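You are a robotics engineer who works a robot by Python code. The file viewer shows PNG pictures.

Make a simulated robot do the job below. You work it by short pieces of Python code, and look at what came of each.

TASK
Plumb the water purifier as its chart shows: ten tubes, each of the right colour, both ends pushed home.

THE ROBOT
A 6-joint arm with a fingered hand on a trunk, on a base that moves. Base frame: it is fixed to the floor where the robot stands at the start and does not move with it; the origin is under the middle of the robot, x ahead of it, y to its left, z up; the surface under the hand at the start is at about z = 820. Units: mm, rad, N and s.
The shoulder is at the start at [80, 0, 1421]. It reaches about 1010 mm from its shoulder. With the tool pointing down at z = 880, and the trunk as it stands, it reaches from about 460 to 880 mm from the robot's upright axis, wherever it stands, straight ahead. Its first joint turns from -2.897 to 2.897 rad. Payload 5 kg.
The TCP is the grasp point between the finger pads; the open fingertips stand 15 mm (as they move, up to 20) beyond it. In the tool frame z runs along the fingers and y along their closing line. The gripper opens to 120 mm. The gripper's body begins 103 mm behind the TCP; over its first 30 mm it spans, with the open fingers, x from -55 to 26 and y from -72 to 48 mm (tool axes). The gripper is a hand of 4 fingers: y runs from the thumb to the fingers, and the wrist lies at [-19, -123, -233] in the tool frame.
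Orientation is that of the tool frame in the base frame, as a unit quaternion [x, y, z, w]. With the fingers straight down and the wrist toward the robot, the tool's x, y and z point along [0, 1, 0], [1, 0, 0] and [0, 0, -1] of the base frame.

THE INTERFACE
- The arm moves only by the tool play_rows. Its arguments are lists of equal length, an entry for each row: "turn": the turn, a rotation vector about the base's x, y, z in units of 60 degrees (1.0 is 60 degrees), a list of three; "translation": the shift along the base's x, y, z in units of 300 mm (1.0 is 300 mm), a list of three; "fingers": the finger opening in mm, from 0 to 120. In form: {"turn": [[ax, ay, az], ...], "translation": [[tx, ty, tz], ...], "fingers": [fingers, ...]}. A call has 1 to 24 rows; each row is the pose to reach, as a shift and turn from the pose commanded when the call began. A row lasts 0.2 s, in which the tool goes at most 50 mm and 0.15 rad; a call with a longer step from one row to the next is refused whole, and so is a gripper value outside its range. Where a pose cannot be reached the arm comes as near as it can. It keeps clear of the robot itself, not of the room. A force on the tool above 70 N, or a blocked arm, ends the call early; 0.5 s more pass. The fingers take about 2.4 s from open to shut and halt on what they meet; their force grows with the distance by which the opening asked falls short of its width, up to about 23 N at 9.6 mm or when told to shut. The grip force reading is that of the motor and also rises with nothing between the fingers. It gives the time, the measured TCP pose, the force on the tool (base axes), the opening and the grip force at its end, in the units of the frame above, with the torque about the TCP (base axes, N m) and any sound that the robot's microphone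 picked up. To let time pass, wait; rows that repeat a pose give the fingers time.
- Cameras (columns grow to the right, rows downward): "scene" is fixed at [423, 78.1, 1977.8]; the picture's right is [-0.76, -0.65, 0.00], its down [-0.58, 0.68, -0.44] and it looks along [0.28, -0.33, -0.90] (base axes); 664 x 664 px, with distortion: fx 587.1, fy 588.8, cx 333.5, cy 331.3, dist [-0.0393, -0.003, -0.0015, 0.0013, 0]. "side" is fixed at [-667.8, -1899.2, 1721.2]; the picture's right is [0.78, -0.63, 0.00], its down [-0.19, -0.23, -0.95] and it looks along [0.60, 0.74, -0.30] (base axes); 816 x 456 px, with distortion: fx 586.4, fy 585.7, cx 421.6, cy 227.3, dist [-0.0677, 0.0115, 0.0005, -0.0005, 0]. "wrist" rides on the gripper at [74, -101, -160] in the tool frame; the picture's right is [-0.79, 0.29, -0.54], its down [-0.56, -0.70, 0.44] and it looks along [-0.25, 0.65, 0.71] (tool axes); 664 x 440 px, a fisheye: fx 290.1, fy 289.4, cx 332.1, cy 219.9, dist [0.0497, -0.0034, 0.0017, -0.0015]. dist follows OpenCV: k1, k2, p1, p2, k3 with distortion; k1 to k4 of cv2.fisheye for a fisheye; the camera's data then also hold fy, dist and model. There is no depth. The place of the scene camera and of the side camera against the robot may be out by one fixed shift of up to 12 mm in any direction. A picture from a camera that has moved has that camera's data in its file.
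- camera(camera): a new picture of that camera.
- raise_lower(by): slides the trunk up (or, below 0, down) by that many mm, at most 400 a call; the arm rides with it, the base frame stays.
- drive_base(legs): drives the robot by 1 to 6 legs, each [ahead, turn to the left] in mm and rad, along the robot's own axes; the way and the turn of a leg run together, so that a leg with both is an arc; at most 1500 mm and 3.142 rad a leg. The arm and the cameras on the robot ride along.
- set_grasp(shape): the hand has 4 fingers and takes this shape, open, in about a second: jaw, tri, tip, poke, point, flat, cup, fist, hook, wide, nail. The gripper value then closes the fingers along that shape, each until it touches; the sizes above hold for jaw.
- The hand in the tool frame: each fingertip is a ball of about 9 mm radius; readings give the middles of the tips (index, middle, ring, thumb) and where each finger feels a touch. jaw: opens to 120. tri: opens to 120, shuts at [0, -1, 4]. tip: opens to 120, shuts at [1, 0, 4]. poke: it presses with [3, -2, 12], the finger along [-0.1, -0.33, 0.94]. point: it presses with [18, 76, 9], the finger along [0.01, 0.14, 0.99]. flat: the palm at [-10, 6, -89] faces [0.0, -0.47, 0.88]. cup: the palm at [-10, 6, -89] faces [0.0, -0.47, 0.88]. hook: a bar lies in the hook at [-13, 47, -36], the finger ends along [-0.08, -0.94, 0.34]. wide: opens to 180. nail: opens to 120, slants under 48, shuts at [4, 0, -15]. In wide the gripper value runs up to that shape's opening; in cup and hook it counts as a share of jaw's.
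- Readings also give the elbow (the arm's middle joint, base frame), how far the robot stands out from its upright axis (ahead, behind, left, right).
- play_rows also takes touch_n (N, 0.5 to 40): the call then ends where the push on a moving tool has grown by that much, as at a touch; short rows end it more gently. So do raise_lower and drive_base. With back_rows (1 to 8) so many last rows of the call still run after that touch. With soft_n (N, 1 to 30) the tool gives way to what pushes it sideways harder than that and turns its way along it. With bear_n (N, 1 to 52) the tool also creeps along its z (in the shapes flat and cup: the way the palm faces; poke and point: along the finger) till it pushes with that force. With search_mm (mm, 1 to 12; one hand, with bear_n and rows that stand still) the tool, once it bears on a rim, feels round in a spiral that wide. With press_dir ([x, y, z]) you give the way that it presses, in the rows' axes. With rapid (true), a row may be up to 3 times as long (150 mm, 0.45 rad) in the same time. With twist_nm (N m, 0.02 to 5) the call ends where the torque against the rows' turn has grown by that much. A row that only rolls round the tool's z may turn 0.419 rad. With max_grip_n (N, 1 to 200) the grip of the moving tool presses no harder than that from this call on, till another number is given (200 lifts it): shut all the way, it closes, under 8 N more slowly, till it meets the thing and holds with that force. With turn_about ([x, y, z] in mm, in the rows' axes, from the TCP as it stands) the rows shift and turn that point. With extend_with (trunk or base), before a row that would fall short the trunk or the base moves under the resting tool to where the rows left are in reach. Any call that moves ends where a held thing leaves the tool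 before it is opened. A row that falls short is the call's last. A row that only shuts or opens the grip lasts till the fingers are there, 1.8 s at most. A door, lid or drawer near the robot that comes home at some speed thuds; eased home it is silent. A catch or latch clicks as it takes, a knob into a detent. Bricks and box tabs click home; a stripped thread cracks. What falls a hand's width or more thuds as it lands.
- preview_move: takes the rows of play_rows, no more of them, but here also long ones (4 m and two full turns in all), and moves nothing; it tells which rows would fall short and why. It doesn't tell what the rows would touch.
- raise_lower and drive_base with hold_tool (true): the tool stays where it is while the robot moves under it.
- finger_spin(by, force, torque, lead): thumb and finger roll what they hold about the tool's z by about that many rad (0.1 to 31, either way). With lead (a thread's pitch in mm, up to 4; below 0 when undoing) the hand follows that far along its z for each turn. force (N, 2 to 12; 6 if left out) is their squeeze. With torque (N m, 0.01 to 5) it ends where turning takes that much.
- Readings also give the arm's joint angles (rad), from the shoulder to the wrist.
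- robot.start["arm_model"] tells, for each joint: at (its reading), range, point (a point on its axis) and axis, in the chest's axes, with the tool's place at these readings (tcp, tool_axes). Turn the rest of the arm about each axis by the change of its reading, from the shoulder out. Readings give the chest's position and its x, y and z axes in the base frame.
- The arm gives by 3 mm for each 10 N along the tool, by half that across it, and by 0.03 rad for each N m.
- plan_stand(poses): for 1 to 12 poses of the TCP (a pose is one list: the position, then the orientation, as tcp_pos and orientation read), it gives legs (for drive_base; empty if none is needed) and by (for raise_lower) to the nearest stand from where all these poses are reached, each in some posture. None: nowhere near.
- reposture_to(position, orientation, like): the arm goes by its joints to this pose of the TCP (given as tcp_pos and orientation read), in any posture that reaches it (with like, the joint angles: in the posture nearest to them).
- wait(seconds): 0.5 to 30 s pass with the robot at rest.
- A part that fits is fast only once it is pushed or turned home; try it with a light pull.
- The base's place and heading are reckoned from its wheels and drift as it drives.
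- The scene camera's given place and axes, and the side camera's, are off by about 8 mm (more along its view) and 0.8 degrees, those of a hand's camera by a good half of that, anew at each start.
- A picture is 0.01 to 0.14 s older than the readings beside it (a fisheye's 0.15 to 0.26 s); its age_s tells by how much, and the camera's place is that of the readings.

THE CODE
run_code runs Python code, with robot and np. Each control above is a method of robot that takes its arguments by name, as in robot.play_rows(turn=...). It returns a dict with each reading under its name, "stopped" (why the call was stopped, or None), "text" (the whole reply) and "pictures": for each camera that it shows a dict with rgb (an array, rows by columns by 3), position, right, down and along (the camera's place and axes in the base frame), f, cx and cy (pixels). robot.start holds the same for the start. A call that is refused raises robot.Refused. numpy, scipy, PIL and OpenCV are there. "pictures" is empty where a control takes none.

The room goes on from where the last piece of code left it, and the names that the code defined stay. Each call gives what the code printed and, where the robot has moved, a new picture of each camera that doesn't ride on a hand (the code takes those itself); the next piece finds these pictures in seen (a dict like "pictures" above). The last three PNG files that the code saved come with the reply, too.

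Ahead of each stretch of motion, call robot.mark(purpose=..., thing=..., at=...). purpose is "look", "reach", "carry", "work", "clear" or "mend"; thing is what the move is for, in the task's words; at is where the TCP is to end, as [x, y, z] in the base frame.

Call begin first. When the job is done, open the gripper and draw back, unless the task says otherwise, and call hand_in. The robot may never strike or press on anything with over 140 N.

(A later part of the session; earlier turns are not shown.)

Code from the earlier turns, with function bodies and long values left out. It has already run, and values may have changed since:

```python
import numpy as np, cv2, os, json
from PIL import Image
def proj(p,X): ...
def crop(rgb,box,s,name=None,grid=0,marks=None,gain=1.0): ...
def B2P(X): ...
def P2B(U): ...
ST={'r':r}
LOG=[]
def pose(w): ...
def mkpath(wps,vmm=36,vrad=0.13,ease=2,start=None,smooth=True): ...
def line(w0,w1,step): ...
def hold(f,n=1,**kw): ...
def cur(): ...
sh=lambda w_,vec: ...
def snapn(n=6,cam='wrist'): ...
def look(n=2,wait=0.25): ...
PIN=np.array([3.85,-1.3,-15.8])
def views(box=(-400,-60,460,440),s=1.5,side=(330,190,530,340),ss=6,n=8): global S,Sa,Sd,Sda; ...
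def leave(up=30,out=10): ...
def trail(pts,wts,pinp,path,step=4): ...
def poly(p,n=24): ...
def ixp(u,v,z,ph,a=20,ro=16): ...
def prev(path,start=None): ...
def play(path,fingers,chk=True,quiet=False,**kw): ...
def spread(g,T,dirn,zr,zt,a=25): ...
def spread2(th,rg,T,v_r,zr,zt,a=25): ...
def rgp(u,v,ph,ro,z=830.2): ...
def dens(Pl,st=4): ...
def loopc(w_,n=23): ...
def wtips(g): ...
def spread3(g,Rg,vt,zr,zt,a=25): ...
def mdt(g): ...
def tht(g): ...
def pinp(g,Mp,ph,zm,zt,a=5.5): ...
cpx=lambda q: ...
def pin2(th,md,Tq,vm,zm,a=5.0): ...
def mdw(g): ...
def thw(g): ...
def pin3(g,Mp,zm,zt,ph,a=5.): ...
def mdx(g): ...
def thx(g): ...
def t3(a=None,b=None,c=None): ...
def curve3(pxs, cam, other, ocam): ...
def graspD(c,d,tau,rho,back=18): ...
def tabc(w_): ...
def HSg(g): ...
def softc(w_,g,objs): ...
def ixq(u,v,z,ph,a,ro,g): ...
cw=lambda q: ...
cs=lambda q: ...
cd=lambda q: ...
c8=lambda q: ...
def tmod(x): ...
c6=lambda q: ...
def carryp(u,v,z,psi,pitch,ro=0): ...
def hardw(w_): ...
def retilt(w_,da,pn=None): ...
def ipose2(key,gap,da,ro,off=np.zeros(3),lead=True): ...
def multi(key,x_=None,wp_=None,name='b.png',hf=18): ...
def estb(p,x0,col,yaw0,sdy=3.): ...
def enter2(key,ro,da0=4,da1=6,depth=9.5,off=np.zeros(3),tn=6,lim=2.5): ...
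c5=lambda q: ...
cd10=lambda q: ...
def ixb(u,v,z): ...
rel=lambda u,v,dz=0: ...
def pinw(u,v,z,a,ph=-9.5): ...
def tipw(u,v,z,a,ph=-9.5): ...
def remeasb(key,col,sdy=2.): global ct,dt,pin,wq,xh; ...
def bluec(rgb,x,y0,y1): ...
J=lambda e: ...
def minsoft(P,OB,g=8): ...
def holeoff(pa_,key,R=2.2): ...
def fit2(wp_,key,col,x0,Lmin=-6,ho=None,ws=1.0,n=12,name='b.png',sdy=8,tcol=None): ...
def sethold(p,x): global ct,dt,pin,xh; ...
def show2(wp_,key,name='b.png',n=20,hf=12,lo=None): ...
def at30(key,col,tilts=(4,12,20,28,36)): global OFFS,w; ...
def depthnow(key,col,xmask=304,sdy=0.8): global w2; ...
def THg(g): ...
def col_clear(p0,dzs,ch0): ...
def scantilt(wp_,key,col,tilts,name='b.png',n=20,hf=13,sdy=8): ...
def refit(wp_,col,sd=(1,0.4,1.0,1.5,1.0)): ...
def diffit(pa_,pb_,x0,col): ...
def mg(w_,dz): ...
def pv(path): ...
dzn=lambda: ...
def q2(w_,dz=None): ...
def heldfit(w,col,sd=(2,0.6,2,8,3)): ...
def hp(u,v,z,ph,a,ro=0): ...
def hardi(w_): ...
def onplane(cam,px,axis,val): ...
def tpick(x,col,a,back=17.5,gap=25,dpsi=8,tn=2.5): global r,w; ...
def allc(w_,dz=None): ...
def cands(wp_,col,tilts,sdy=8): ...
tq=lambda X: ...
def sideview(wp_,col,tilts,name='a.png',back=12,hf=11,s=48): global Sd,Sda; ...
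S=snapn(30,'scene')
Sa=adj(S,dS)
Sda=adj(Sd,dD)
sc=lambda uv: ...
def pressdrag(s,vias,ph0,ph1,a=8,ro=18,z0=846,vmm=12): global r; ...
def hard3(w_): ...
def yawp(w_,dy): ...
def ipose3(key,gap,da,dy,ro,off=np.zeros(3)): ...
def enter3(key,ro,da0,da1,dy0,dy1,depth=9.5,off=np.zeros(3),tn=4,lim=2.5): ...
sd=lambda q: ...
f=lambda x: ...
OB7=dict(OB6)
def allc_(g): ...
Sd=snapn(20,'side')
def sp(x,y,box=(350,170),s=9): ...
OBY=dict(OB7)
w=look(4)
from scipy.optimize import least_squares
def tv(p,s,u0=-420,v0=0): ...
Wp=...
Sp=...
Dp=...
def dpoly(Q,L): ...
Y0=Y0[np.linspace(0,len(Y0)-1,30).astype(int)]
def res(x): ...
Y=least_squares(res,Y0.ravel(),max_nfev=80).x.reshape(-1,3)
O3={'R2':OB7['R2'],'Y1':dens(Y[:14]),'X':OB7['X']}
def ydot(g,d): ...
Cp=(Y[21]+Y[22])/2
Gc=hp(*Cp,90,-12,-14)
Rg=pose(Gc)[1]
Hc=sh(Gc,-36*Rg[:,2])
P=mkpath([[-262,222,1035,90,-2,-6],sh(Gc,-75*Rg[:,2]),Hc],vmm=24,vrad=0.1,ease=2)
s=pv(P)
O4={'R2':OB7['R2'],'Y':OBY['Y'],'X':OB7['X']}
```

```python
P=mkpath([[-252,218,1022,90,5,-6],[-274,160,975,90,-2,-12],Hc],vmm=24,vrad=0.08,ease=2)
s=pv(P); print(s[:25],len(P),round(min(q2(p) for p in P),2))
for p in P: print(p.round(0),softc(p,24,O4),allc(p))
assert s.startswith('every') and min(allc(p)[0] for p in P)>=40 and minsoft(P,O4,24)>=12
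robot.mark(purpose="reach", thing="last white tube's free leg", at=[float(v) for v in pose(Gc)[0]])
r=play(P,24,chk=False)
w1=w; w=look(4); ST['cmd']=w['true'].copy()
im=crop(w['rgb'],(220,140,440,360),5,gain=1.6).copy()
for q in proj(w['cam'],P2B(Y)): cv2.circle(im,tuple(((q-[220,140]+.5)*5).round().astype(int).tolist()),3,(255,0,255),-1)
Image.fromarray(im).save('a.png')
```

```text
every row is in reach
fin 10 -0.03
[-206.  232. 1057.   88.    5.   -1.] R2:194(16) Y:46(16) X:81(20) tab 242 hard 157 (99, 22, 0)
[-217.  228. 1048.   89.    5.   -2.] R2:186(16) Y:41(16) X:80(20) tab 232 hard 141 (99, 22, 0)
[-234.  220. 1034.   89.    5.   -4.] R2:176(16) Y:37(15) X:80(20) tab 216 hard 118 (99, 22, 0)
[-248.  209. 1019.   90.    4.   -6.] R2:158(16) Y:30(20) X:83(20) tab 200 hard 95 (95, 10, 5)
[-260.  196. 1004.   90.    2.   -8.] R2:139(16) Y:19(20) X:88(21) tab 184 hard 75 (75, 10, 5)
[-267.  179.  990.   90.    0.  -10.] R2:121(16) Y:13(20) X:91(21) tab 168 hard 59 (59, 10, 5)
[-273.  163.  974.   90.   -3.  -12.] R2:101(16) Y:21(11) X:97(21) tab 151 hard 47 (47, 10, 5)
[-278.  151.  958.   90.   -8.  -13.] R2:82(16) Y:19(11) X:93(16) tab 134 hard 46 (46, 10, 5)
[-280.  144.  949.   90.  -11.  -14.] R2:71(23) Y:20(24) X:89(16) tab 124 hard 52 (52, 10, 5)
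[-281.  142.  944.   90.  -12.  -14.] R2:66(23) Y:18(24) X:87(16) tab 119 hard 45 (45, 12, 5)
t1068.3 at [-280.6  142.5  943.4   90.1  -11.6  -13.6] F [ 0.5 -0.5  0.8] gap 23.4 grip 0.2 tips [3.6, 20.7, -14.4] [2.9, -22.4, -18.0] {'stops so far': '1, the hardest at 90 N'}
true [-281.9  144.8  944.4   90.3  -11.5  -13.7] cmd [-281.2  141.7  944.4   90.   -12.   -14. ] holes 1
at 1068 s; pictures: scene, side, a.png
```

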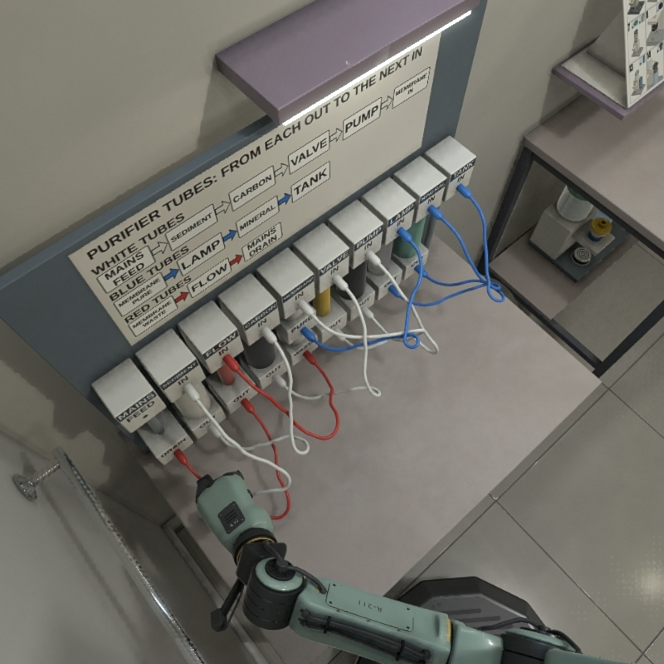

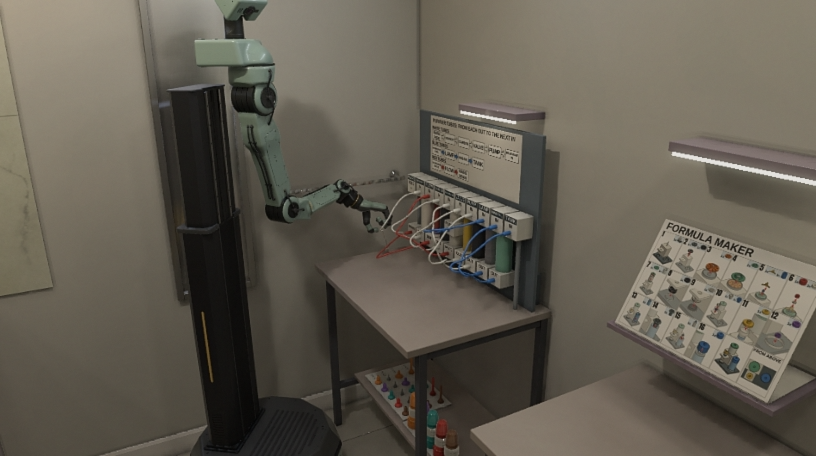

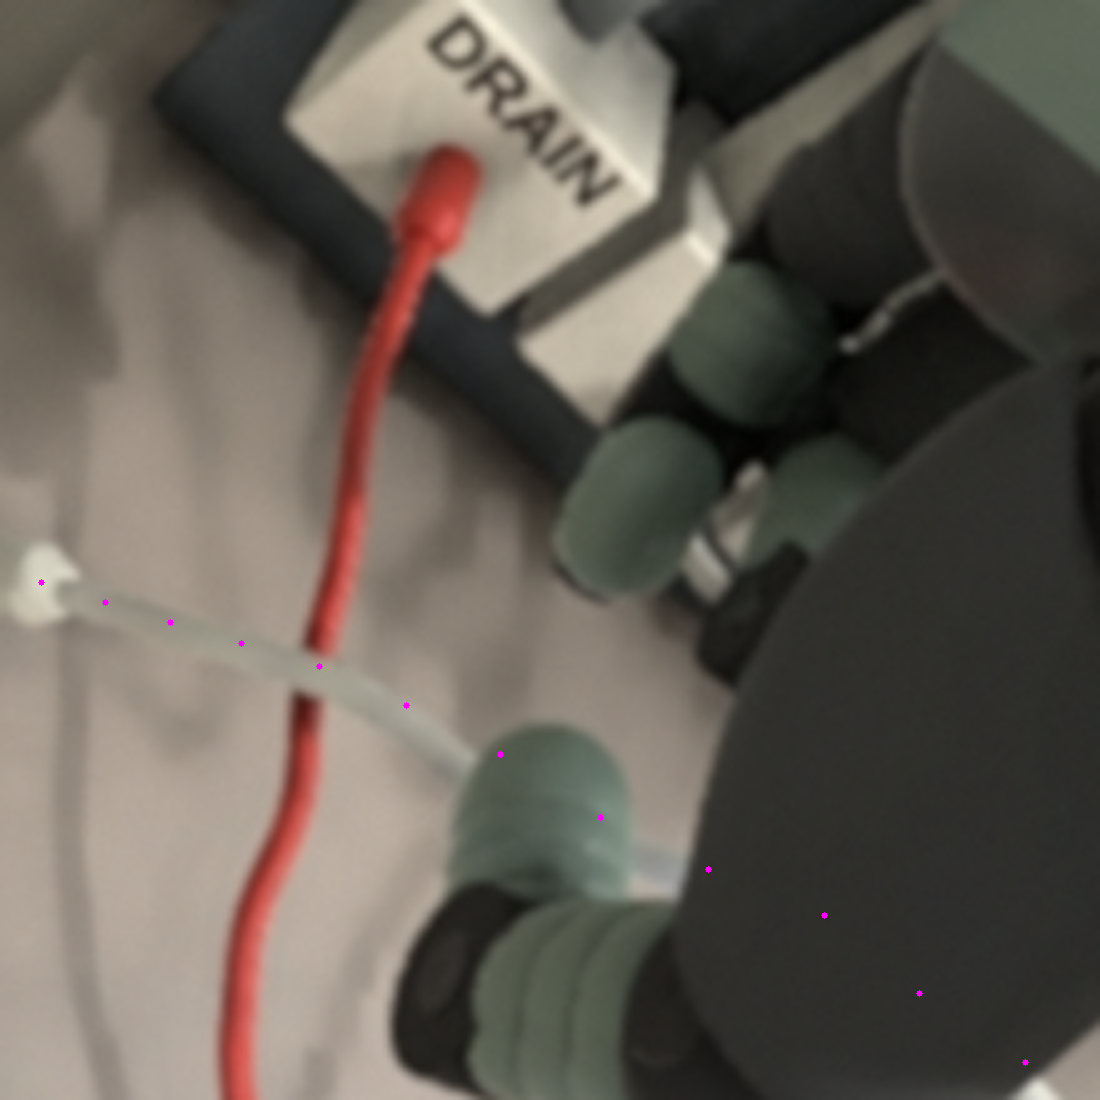

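```python
W2p=np.array([(40,583),(105,607),(170,630),(240,653),(315,677),(370,702),(420,738),(465,770),(560,830),(640,862),(690,872)])/5+[220-.5,140-.5]
def res2(x):
    Y_=x.reshape(-1,3); X=P2B(Y_); L=np.linalg.norm(np.diff(Y_,axis=0),axis=1); o=[]
    for cam,Pp,k in ((w1['cam'],Wp,1),(Sa,Sp,1.5),(Sda,Dp,2)):
        Q=proj(cam,X); o+=[k*dpoly(Q,Pp),k*dpoly(Pp[:-1],Q)]
    o+=[1.2*dpoly(W2p,proj(w['cam'],X[16:]))]
    return np.concatenate(o+[0.5*(L-L.mean()),0.06*np.diff(Y_,2,axis=0).ravel(),(Y_[0]-[-227.7,15,1110])*0.3,(proj(Sda,X[-1])[0]-Dp[-1])])
Yn=least_squares(res2,Y.ravel(),max_nfev=60).x.reshape(-1,3); print((Yn-Y)[18:26].round(1)); Y=Yn
Cp=0.4*Y[21]+0.6*Y[22]; print(Cp)
Gc=hp(*Cp,90,-12,-14); Rg=pose(Gc)[1]; Gc=sh(Gc,0.7*Rg[:,2])
P=mkpath([Gc],vmm=10,ease=1); r=play(P,24,chk=False)
w=look(4); ST['cmd']=w['true'].copy()
im=crop(w['rgb'],(270,210,400,340),8,gain=1.6).copy()
for q in proj(w['cam'],P2B(Y)): cv2.circle(im,tuple(((q-[270,210]+.5)*8).round().astype(int).tolist()),3,(255,0,255),-1)
t,Rm=pose(w['true']); q=proj(w['cam'],t+Rm@PIN)[0]; cv2.circle(im,tuple(((q-[270,210]+.5)*8).round().astype(int).tolist()),5,(0,255,0),-1)
Image.fromarray(im).save('a.png')
print([(Rm.T@(P2B(y)-t)-PIN).round(1) for y in Y[20:24]])
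```

```text
[[-1.  -0.6 -1. ]
 [ 0.6 -0.8 -3.1]
 [ 3.8 -0.9 -6.2]
 [ 3.7 -0.8 -7.1]
 [ 1.2 -1.3 -4.7]
 [-0.4 -1.1 -3.6]
 [ 0.1 -1.  -3.7]
 [-0.2 -0.9 -3.3]]
[-279.59  136.07  917.34]
t1069.8 at [-272.3  128.8  902.2   89.7  -12.4  -14.3] F [-0.4  0.3 -0.5] gap 23.4 grip 0.2 tips [3.6, 20.7, -14.4] [2.9, -22.4, -18.0] {'stops so far': '1, the hardest at 90 N'}
true [-272.7  130.7  903.2   90.   -12.1  -14.5] cmd [-272.4  131.1  902.8   90.   -12.   -14. ] holes 1
[array([-23.2,  -8.1, -14. ]), array([-8.9, -3.6, -5. ]), array([5.5, 1.9, 2.8]), array([18.4,  5.8, 13.1])]
at 1070 s; pictures: scene, side, a.png
```

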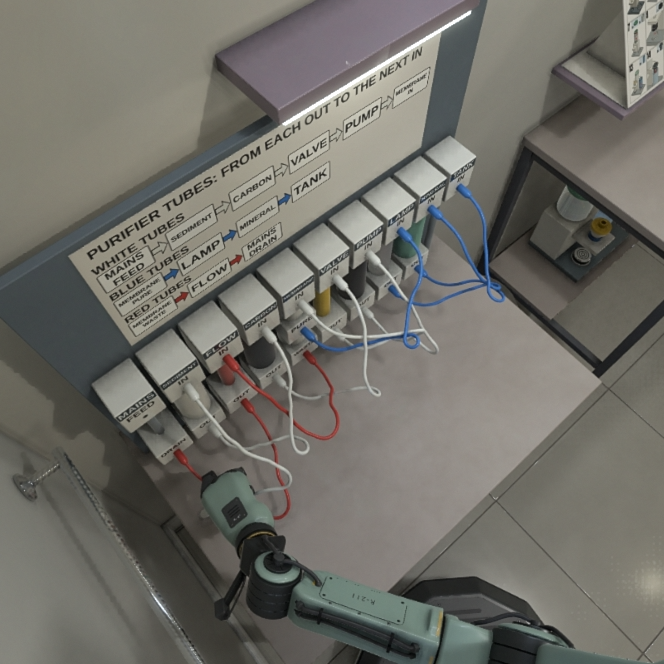

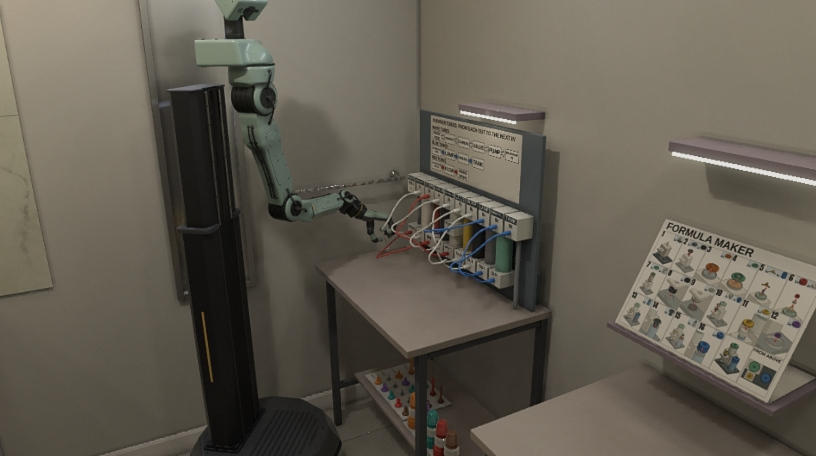

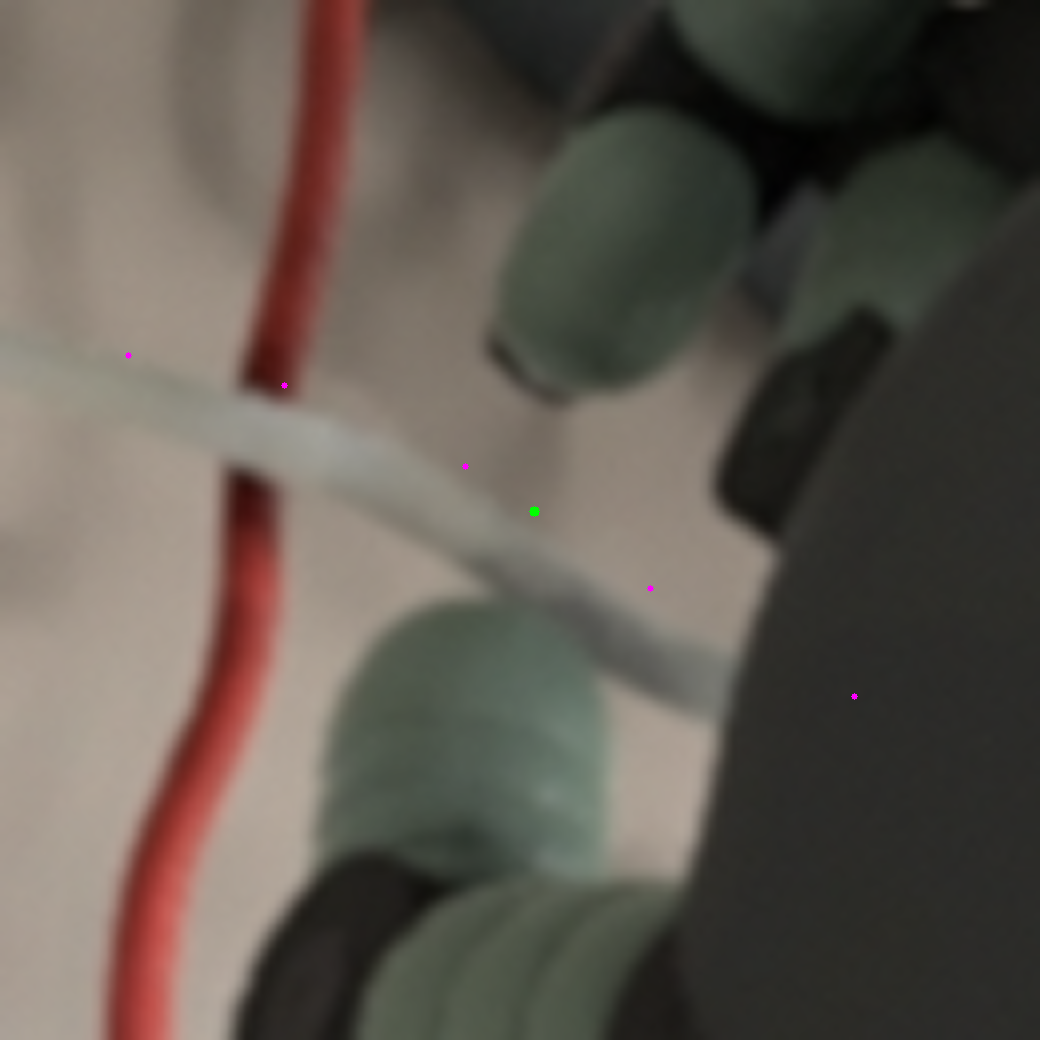

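```python
S0,Sd0=S,Sd
S1=snapn(12,'scene'); Sd1=snapn(20,'side')
a0=crop(Sd0['rgb'],(362,195,412,262),10,gain=1.8); a1=crop(Sd1['rgb'],(362,195,412,262),10,gain=1.8).copy()
for q in proj(Sda,P2B(Y[10:])): cv2.circle(a1,tuple(((q-[362,195]+.5)*10).round().astype(int).tolist()),2,(255,0,255),-1)
Image.fromarray(np.hstack([a0,a1])).save('a.png')
b0=crop(S0['rgb'],(230,440,310,520),7,gain=1.5); b1=crop(S1['rgb'],(230,440,310,520),7,gain=1.5).copy()
for q in proj(Sa,P2B(Y[6:])): cv2.circle(b1,tuple(((q-[230,440]+.5)*7).round().astype(int).tolist()),2,(255,0,255),-1)
Image.fromarray(np.hstack([b0,b1])).save('b.png')
im=crop(w['rgb'],(170,150,400,340),5,gain=1.6).copy()
for q in proj(w['cam'],P2B(Y)): cv2.circle(im,tuple(((q-[170,150]+.5)*5).round().astype(int).tolist()),3,(255,0,255),-1)
for q in proj(w['cam'],P2B(OB7['R2'][64::3])): cv2.circle(im,tuple(((q-[170,150]+.5)*5).round().astype(int).tolist()),2,(0,255,255),-1)
Image.fromarray(im).save('c.png')
```

```text
at 1070 s; pictures: a.png, b.png, c.png
```

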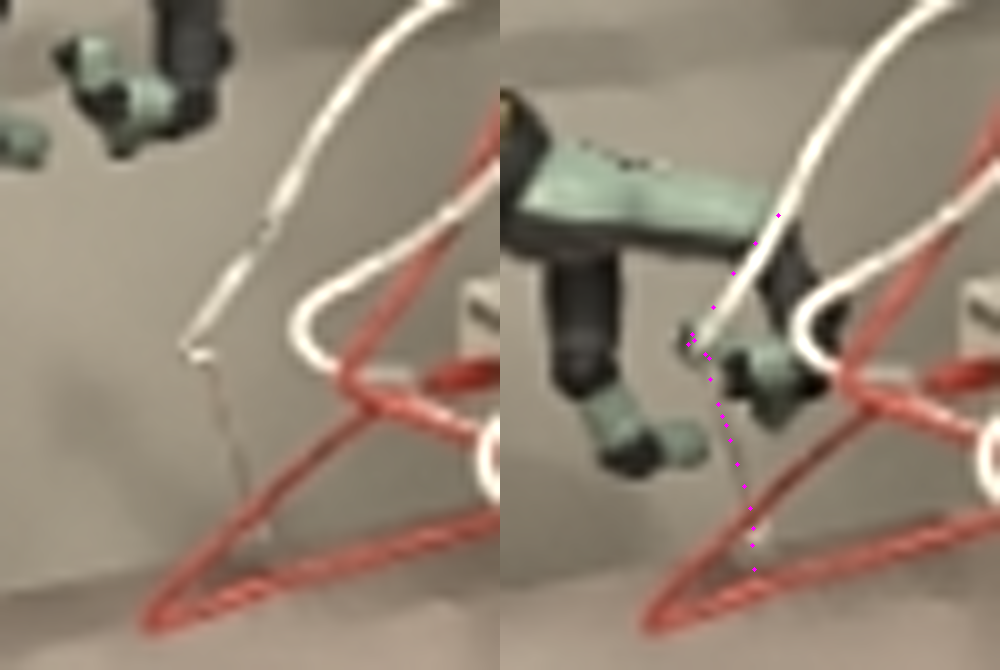

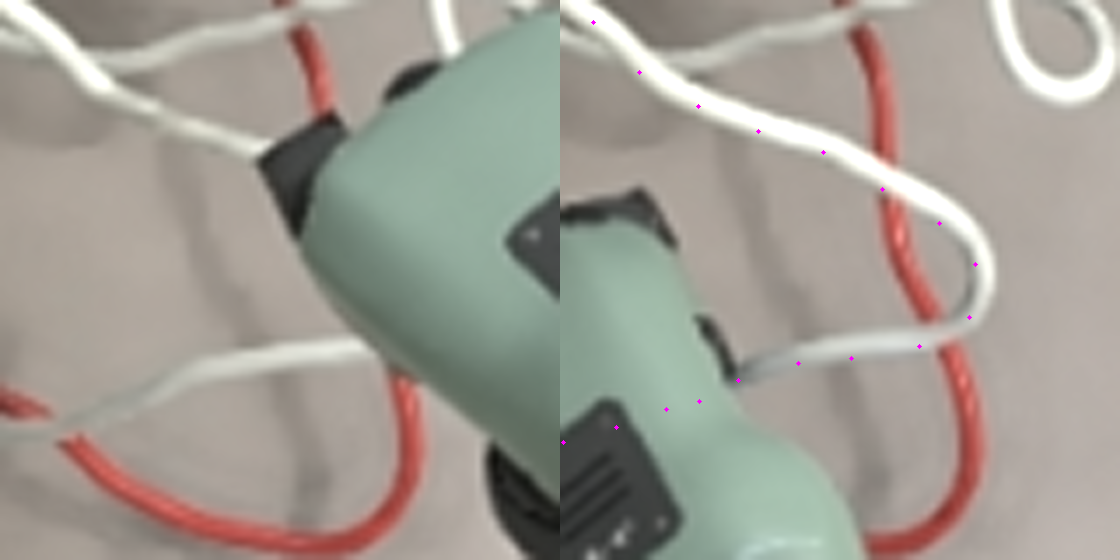

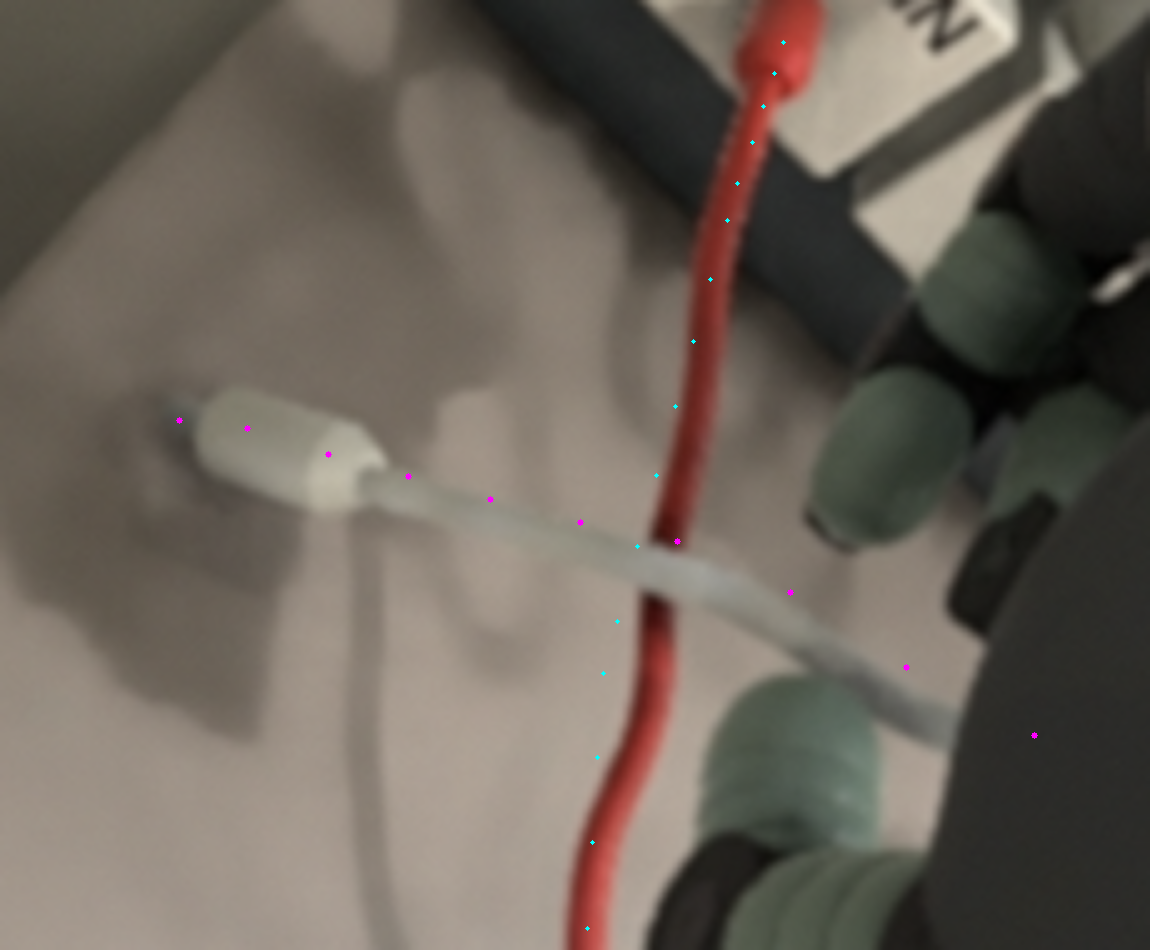

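```python
t,Rm=pose(w['true']); Cp2=B2P(t+Rm@(PIN+5.5*np.array([-0.52,0,0.85])+np.array([3,1,2.])))
for ph,a,ro in ((90,-22,-14),(96,-22,-16),(94,-21,-15)):
    g=hp(*Cp2,ph,a,ro); print(g.round(0),hard3(g),allc(g),softc(g,24,{'R2':OB7['R2']}),ydot(g,Y[23]-Y[21]))
assert allc(g)[0]>=35
P=mkpath([g],vmm=5,vrad=0.06,ease=1); r=play(P,24,chk=False)
w=look(4); ST['cmd']=w['true'].copy()
im=crop(w['rgb'],(270,210,400,340),8,gain=1.6).copy()
t,Rm=pose(w['true']); q=proj(w['cam'],t+Rm@PIN)[0]; cv2.circle(im,tuple(((q-[270,210]+.5)*8).round().astype(int).tolist()),5,(0,255,0),-1)
Image.fromarray(im).save('a.png')
Sd2=snapn(20,'side'); a2=crop(Sd2['rgb'],(362,195,412,262),10,gain=1.8).copy(); cv2.circle(a2,tuple(((proj(Sda,t+Rm@PIN)[0]-[362,195]+.5)*10).round().astype(int).tolist()),3,(0,255,0),-1)
Image.fromarray(np.hstack([a1,a2])).save('b.png')
```

```text
[-269.  129.  898.   90.  -22.  -14.] front 118(9) wall 82 bar 31 other 174 (31, 12, 5) R2:20(23) tab 72 hard 31 (23, 16)
[-270.  127.  899.   96.  -22.  -16.] front 123(9) wall 97 bar 50 other 179 (50, 12, 5) R2:20(23) tab 71 hard 50 (27, 19)
[-270.  128.  898.   94.  -21.  -15.] front 121(9) wall 94 bar 46 other 177 (46, 12, 5) R2:20(23) tab 71 hard 46 (27, 18)
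t1071.0 at [-269.3  125.9  897.1   93.7  -21.3  -14.6] F [-0.2  0.2  0.5] gap 23.4 grip 0.1 tips [3.6, 20.7, -14.4] [2.9, -22.4, -18.0] {'stops so far': '1, the hardest at 90 N'}
true [-269.5  127.9  898.2   94.   -21.1  -14.7] cmd [-269.6  127.7  898.4   94.   -21.   -15. ] holes 1
at 1071 s; pictures: scene, side, a.png, b.png
```

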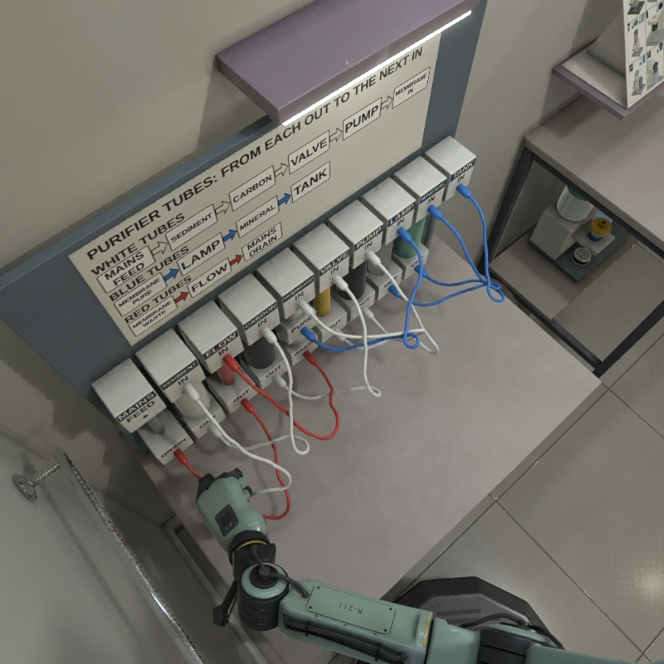

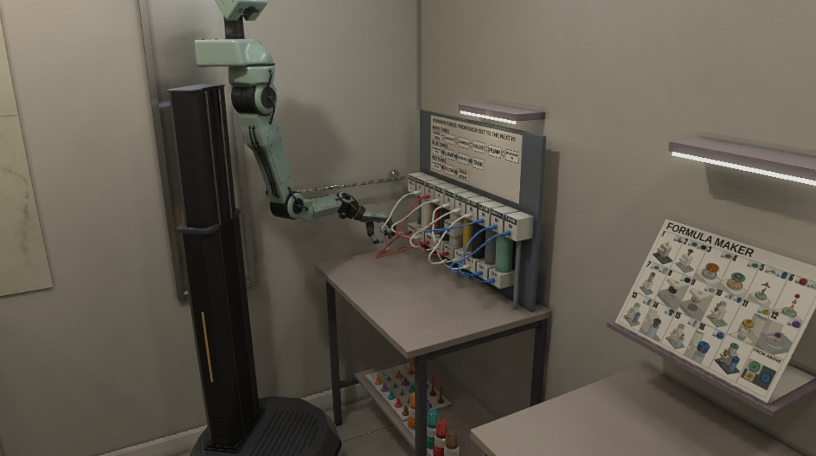

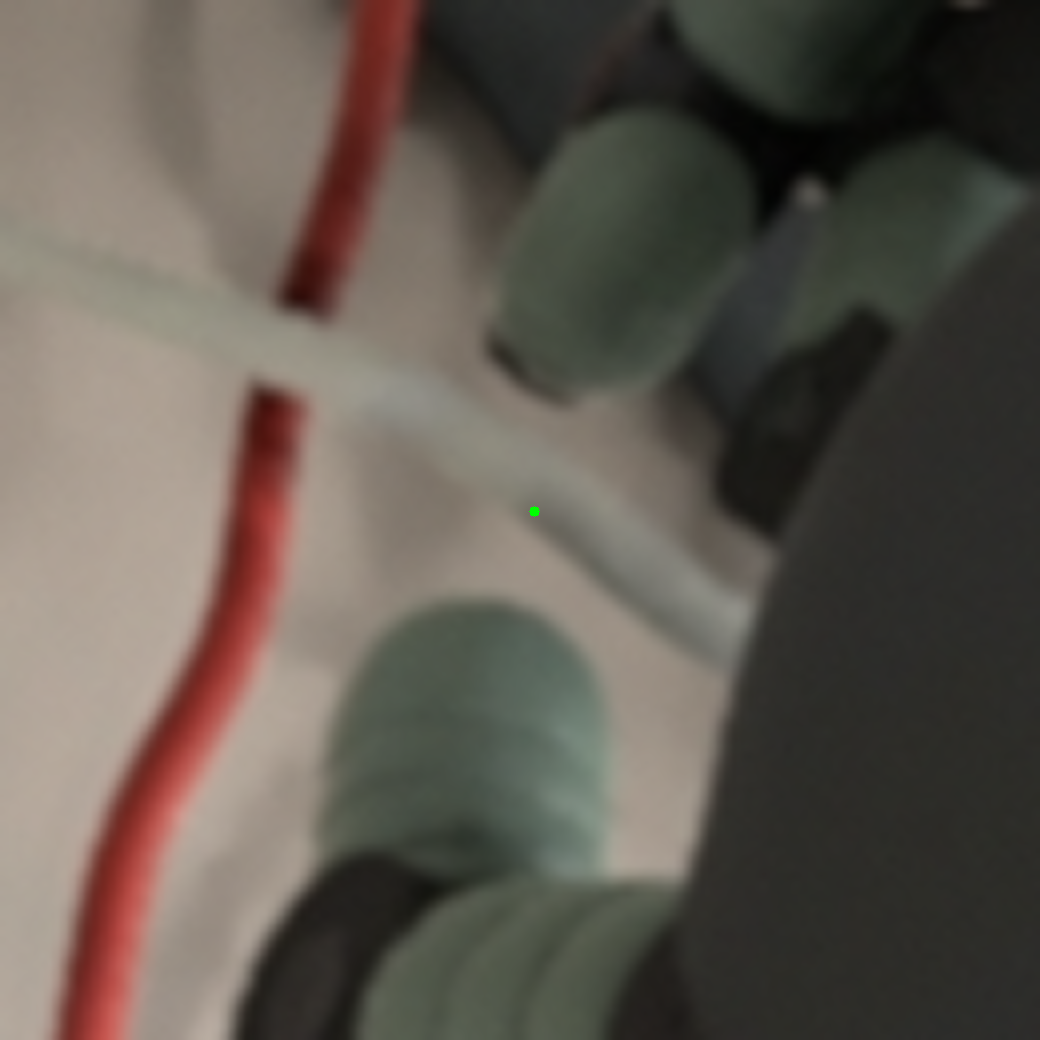

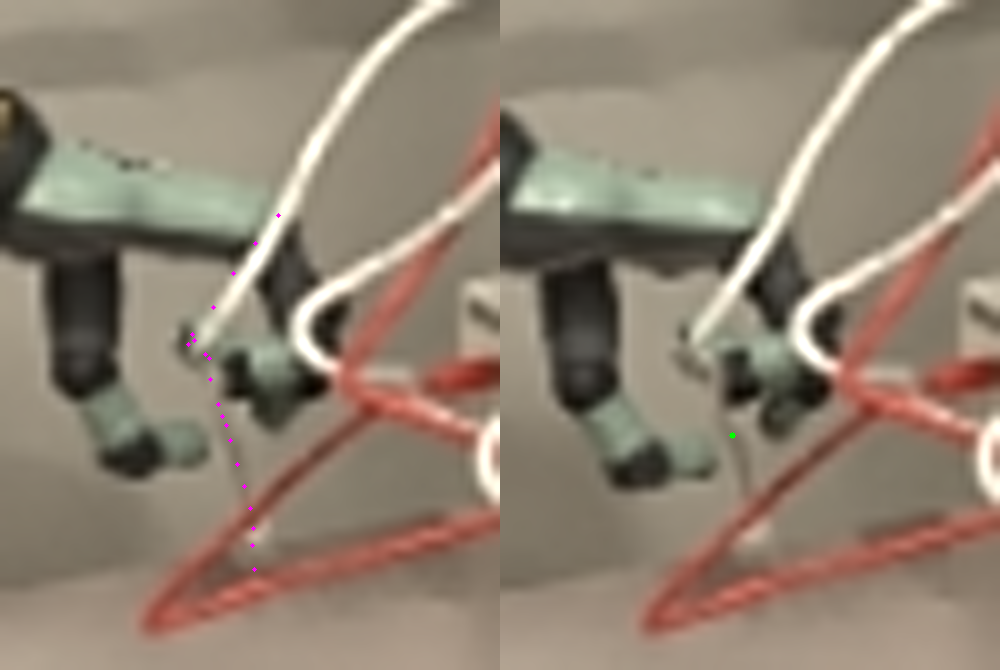

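```python
c0=cur(); Rg=pose(c0)[1]; g=sh(c0,-2.0*Rg[:,2])
r=play([g],24,chk=False); r=hold(0,1,max_grip_n=200)
w=look(3)
im=crop(w['rgb'],(200,170,400,340),5,gain=1.6).copy(); Image.fromarray(im).save('a.png')
```

```text
t1071.5 at [-269.5  127.3  899.7   93.9  -21.2  -14.6] F [-0.5  0.3  0.2] gap 23.4 grip 0.0 tips [3.6, 20.7, -14.4] [2.9, -22.4, -18.0] {'stops so far': '1, the hardest at 90 N'}
t1073.0 at [-269.4  127.2  899.8   93.9  -21.2  -14.6] F [-0.4  0.5 -0.4] mean [-0.2 -0.  -0.1] gap 0.2 grip 23.2 tips [5.8, 6.2, -15.0] [3.0, -12.5, -17.0] {'stops so far': '1, the hardest at 90 N'}
true [-270.   128.   899.1   94.   -21.1  -14.8] cmd [-270.2  128.4  900.    94.   -21.1  -14.7] holes 1
at 1073 s; pictures: scene, side, a.png
```

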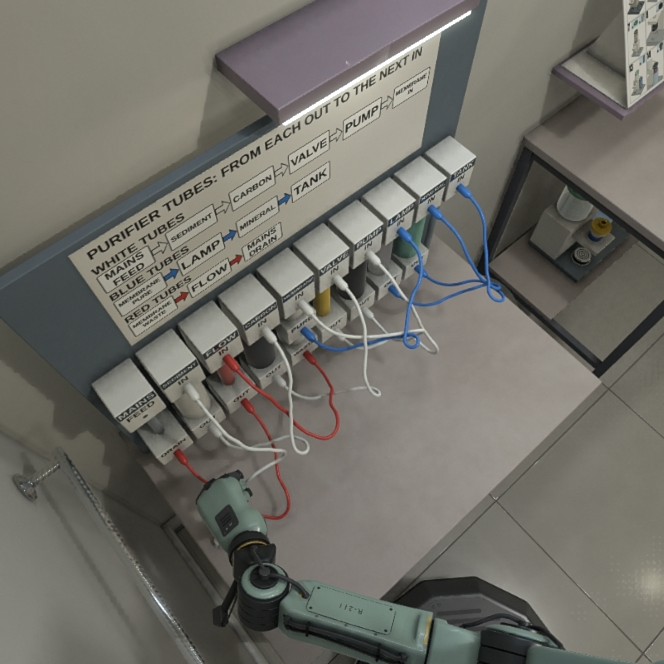

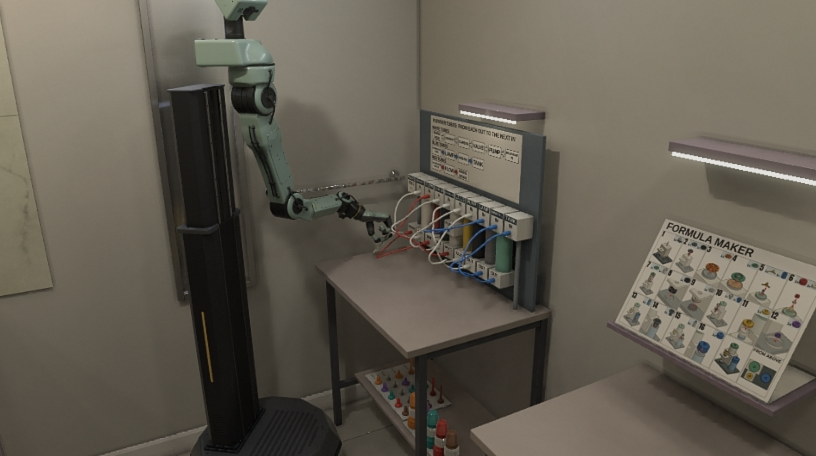

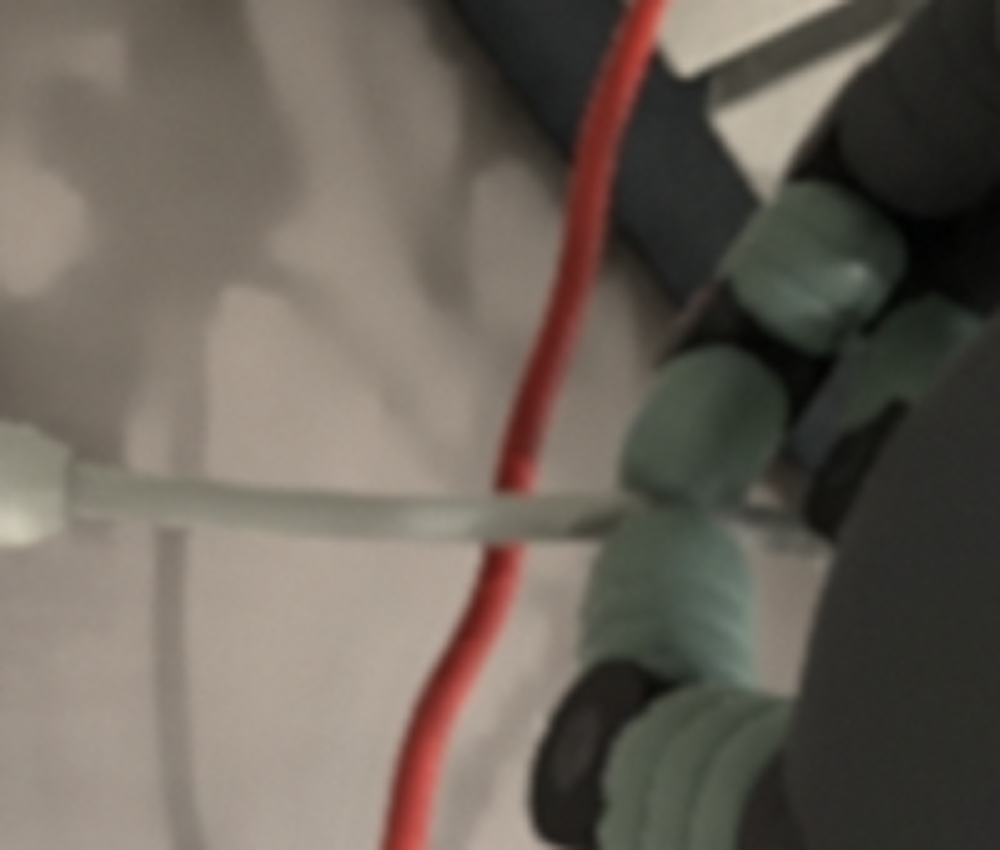

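```python
prev=None
for i,l in enumerate(LOG):
    if 'finger_gap' in l and l['finger_gap']<3.3 and l['grasp_force']>8:
        print(i,l['time'],l['finger_gap'],l['grasp_force'],l['fingertips'][0],l['fingertips'][3],l.get('touch'),B2P(l['tcp_pos']).round(0))
views(box=(-420,0,-100,300),s=3.2,side=(355,190,425,270),ss=12,n=20)
Image.fromarray(crop(w['rgb'],(120,170,400,370),4,gain=1.8)).save('a.png')
```

```text
91 167.9 0.0 8.9 [5.9, 4.7, -14.3] [4.0, -9.3, -17.7] None [ 81.  14. 886.]
92 169.8 0.0 8.8 [6.4, 5.3, -14.6] [4.0, -9.3, -17.7] None [ 81.   5. 891.]
107 197.6 2.5 22.5 [5.2, 9.6, -14.0] [0.4, -12.1, -16.7] [[4.7, 7.5, -13.8], None, None, [1.1, -5.8, -15.8]] [ 85.  29. 896.]
108 198.5 2.5 23.2 [5.2, 9.6, -14.0] [0.4, -12.1, -16.7] [[5.4, 7.7, -14.4], None, None, [0.8, -5.4, -15.5]] [ 85.  21. 894.]
109 200.5 2.8 23.2 [5.3, 12.2, -14.1] [0.4, -12.1, -16.7] [[4.9, 9.8, -14.2], None, None, [0.5, -6.5, -16.2]] [ 85.  15. 894.]
110 202.8 3.2 23.2 [5.3, 12.2, -14.1] [-1.5, -11.4, -18.2] [[4.7, 8.9, -13.8], None, None, [0.9, -5.6, -16.0]] [ 86.  11. 894.]
111 203.8 2.5 22.9 [5.3, 12.2, -14.1] [-1.5, -11.8, -16.6] [[5.7, 9.5, -13.8], None, None, [1.3, -5.4, -15.8]] [ 83.  12. 894.]
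112 205.9 3.1 23.4 [5.3, 12.2, -14.1] [-1.5, -11.8, -16.6] [[4.4, 9.3, -14.0], None, None, [1.5, -4.2, -15.3]] [ 83.   8. 894.]
133 236.3 0.1 22.7 [6.3, 6.0, -15.2] [3.3, -8.1, -17.5] None [ 144.   19. 1069.]
134 237.5 0.1 22.8 [6.3, 6.0, -15.2] [3.3, -8.1, -17.5] None [ 158.   35. 1097.]
359 623.0 3.2 22.4 [6.8, 8.5, -14.4] [-0.2, -14.4, -18.6] [[6.4, 4.8, -16.2], None, None, [1.9, -9.8, -18.3]] [ 235.   14. 1069.]
360 624.4 2.5 10.0 [4.3, 9.4, -13.9] [1.9, -15.0, -17.1] [[5.7, 4.9, -14.6], None, None, [3.2, -8.4, -17.3]] [ 236.   39. 1093.]
361 625.7 2.9 10.7 [6.3, 9.5, -14.3] [1.8, -13.8, -17.0] [[6.3, 4.9, -16.0], None, None, [2.7, -8.7, -17.9]] [ 237.   26. 1091.]
364 634.9 0.3 23.2 [5.3, 4.5, -15.3] [3.2, -11.2, -17.0] None [ 48. 197. 838.]
367 639.4 0.2 23.1 [7.1, 7.4, -14.2] [3.6, -12.9, -16.1] None [ 47. 193. 826.]
368 641.1 0.2 23.5 [5.3, 5.9, -15.6] [4.3, -11.4, -16.8] None [ 45. 185. 869.]
369 644.1 0.2 22.7 [5.3, 5.9, -15.6] [3.0, -11.9, -16.7] None [-179.  121.  845.]
370 645.3 0.2 22.8 [5.3, 5.9, -15.6] [3.0, -11.9, -16.7] None [-174.  127.  820.]
398 684.3 3.0 23.0 [4.7, 9.9, -12.3] [1.7, -17.3, -16.1] [[0.1, 4.1, -4.9], None, None, [-2.7, -9.9, -6.3]] [298. 270. 825.]
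420 714.7 0.1 20.5 [6.5, 5.7, -13.6] [3.1, -9.7, -16.0] None [-24. 109. 841.]
421 716.4 0.1 23.2 [5.9, 3.7, -15.9] [2.3, -8.2, -16.6] None [-48. 162. 906.]
422 727.5 0.1 23.2 [5.9, 3.7, -15.9] [2.3, -8.2, -16.6] None [-66. 225. 883.]
522 909.5 2.8 22.7 [5.5, 11.5, -13.1] [1.5, -15.0, -16.0] [[1.6, 5.5, -7.3], None, None, [1.3, -8.9, -9.0]] [-309.   12.  901.]
523 910.4 2.9 23.2 [5.5, 11.5, -13.1] [1.2, -15.0, -15.4] [[0.0, 5.7, -6.2], None, None, [1.3, -9.1, -10.4]] [-308.   11.  901.]
524 910.8 2.7 22.8 [6.0, 10.9, -13.0] [1.6, -14.8, -16.5] [[0.3, 4.9, -6.7], None, None, [2.0, -9.5, -8.7]] [-308.   10.  900.]
525 911.5 2.6 23.0 [6.0, 10.9, -13.0] [0.7, -15.4, -15.7] [[0.9, 4.6, -7.4], None, None, [1.9, -8.9, -8.8]] [-306.    7.  903.]
526 912.1 2.7 23.0 [6.0, 10.9, -13.0] [-0.2, -15.6, -16.0] [[1.6, 4.8, -6.8], None, None, [0.8, -8.7, -9.7]] [-306.    6.  903.]
527 912.6 3.0 23.2 [6.0, 10.9, -13.0] [-0.2, -15.6, -16.0] [[0.6, 4.9, -6.5], None, None, [1.0, -9.0, -9.2]] [-306.    6.  903.]
532 915.3 1.8 23.5 [6.1, 9.8, -13.0] [1.2, -14.5, -16.2] [[2.1, 3.6, -7.7], None, None, [1.1, -9.8, -9.3]] [-306.    1.  902.]
620 1073.0 0.2 23.2 [5.8, 6.2, -15.0] [3.0, -12.5, -17.0] None [-269.  127.  900.]
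at 1073 s; pictures: b.png, c.png, a.png
```

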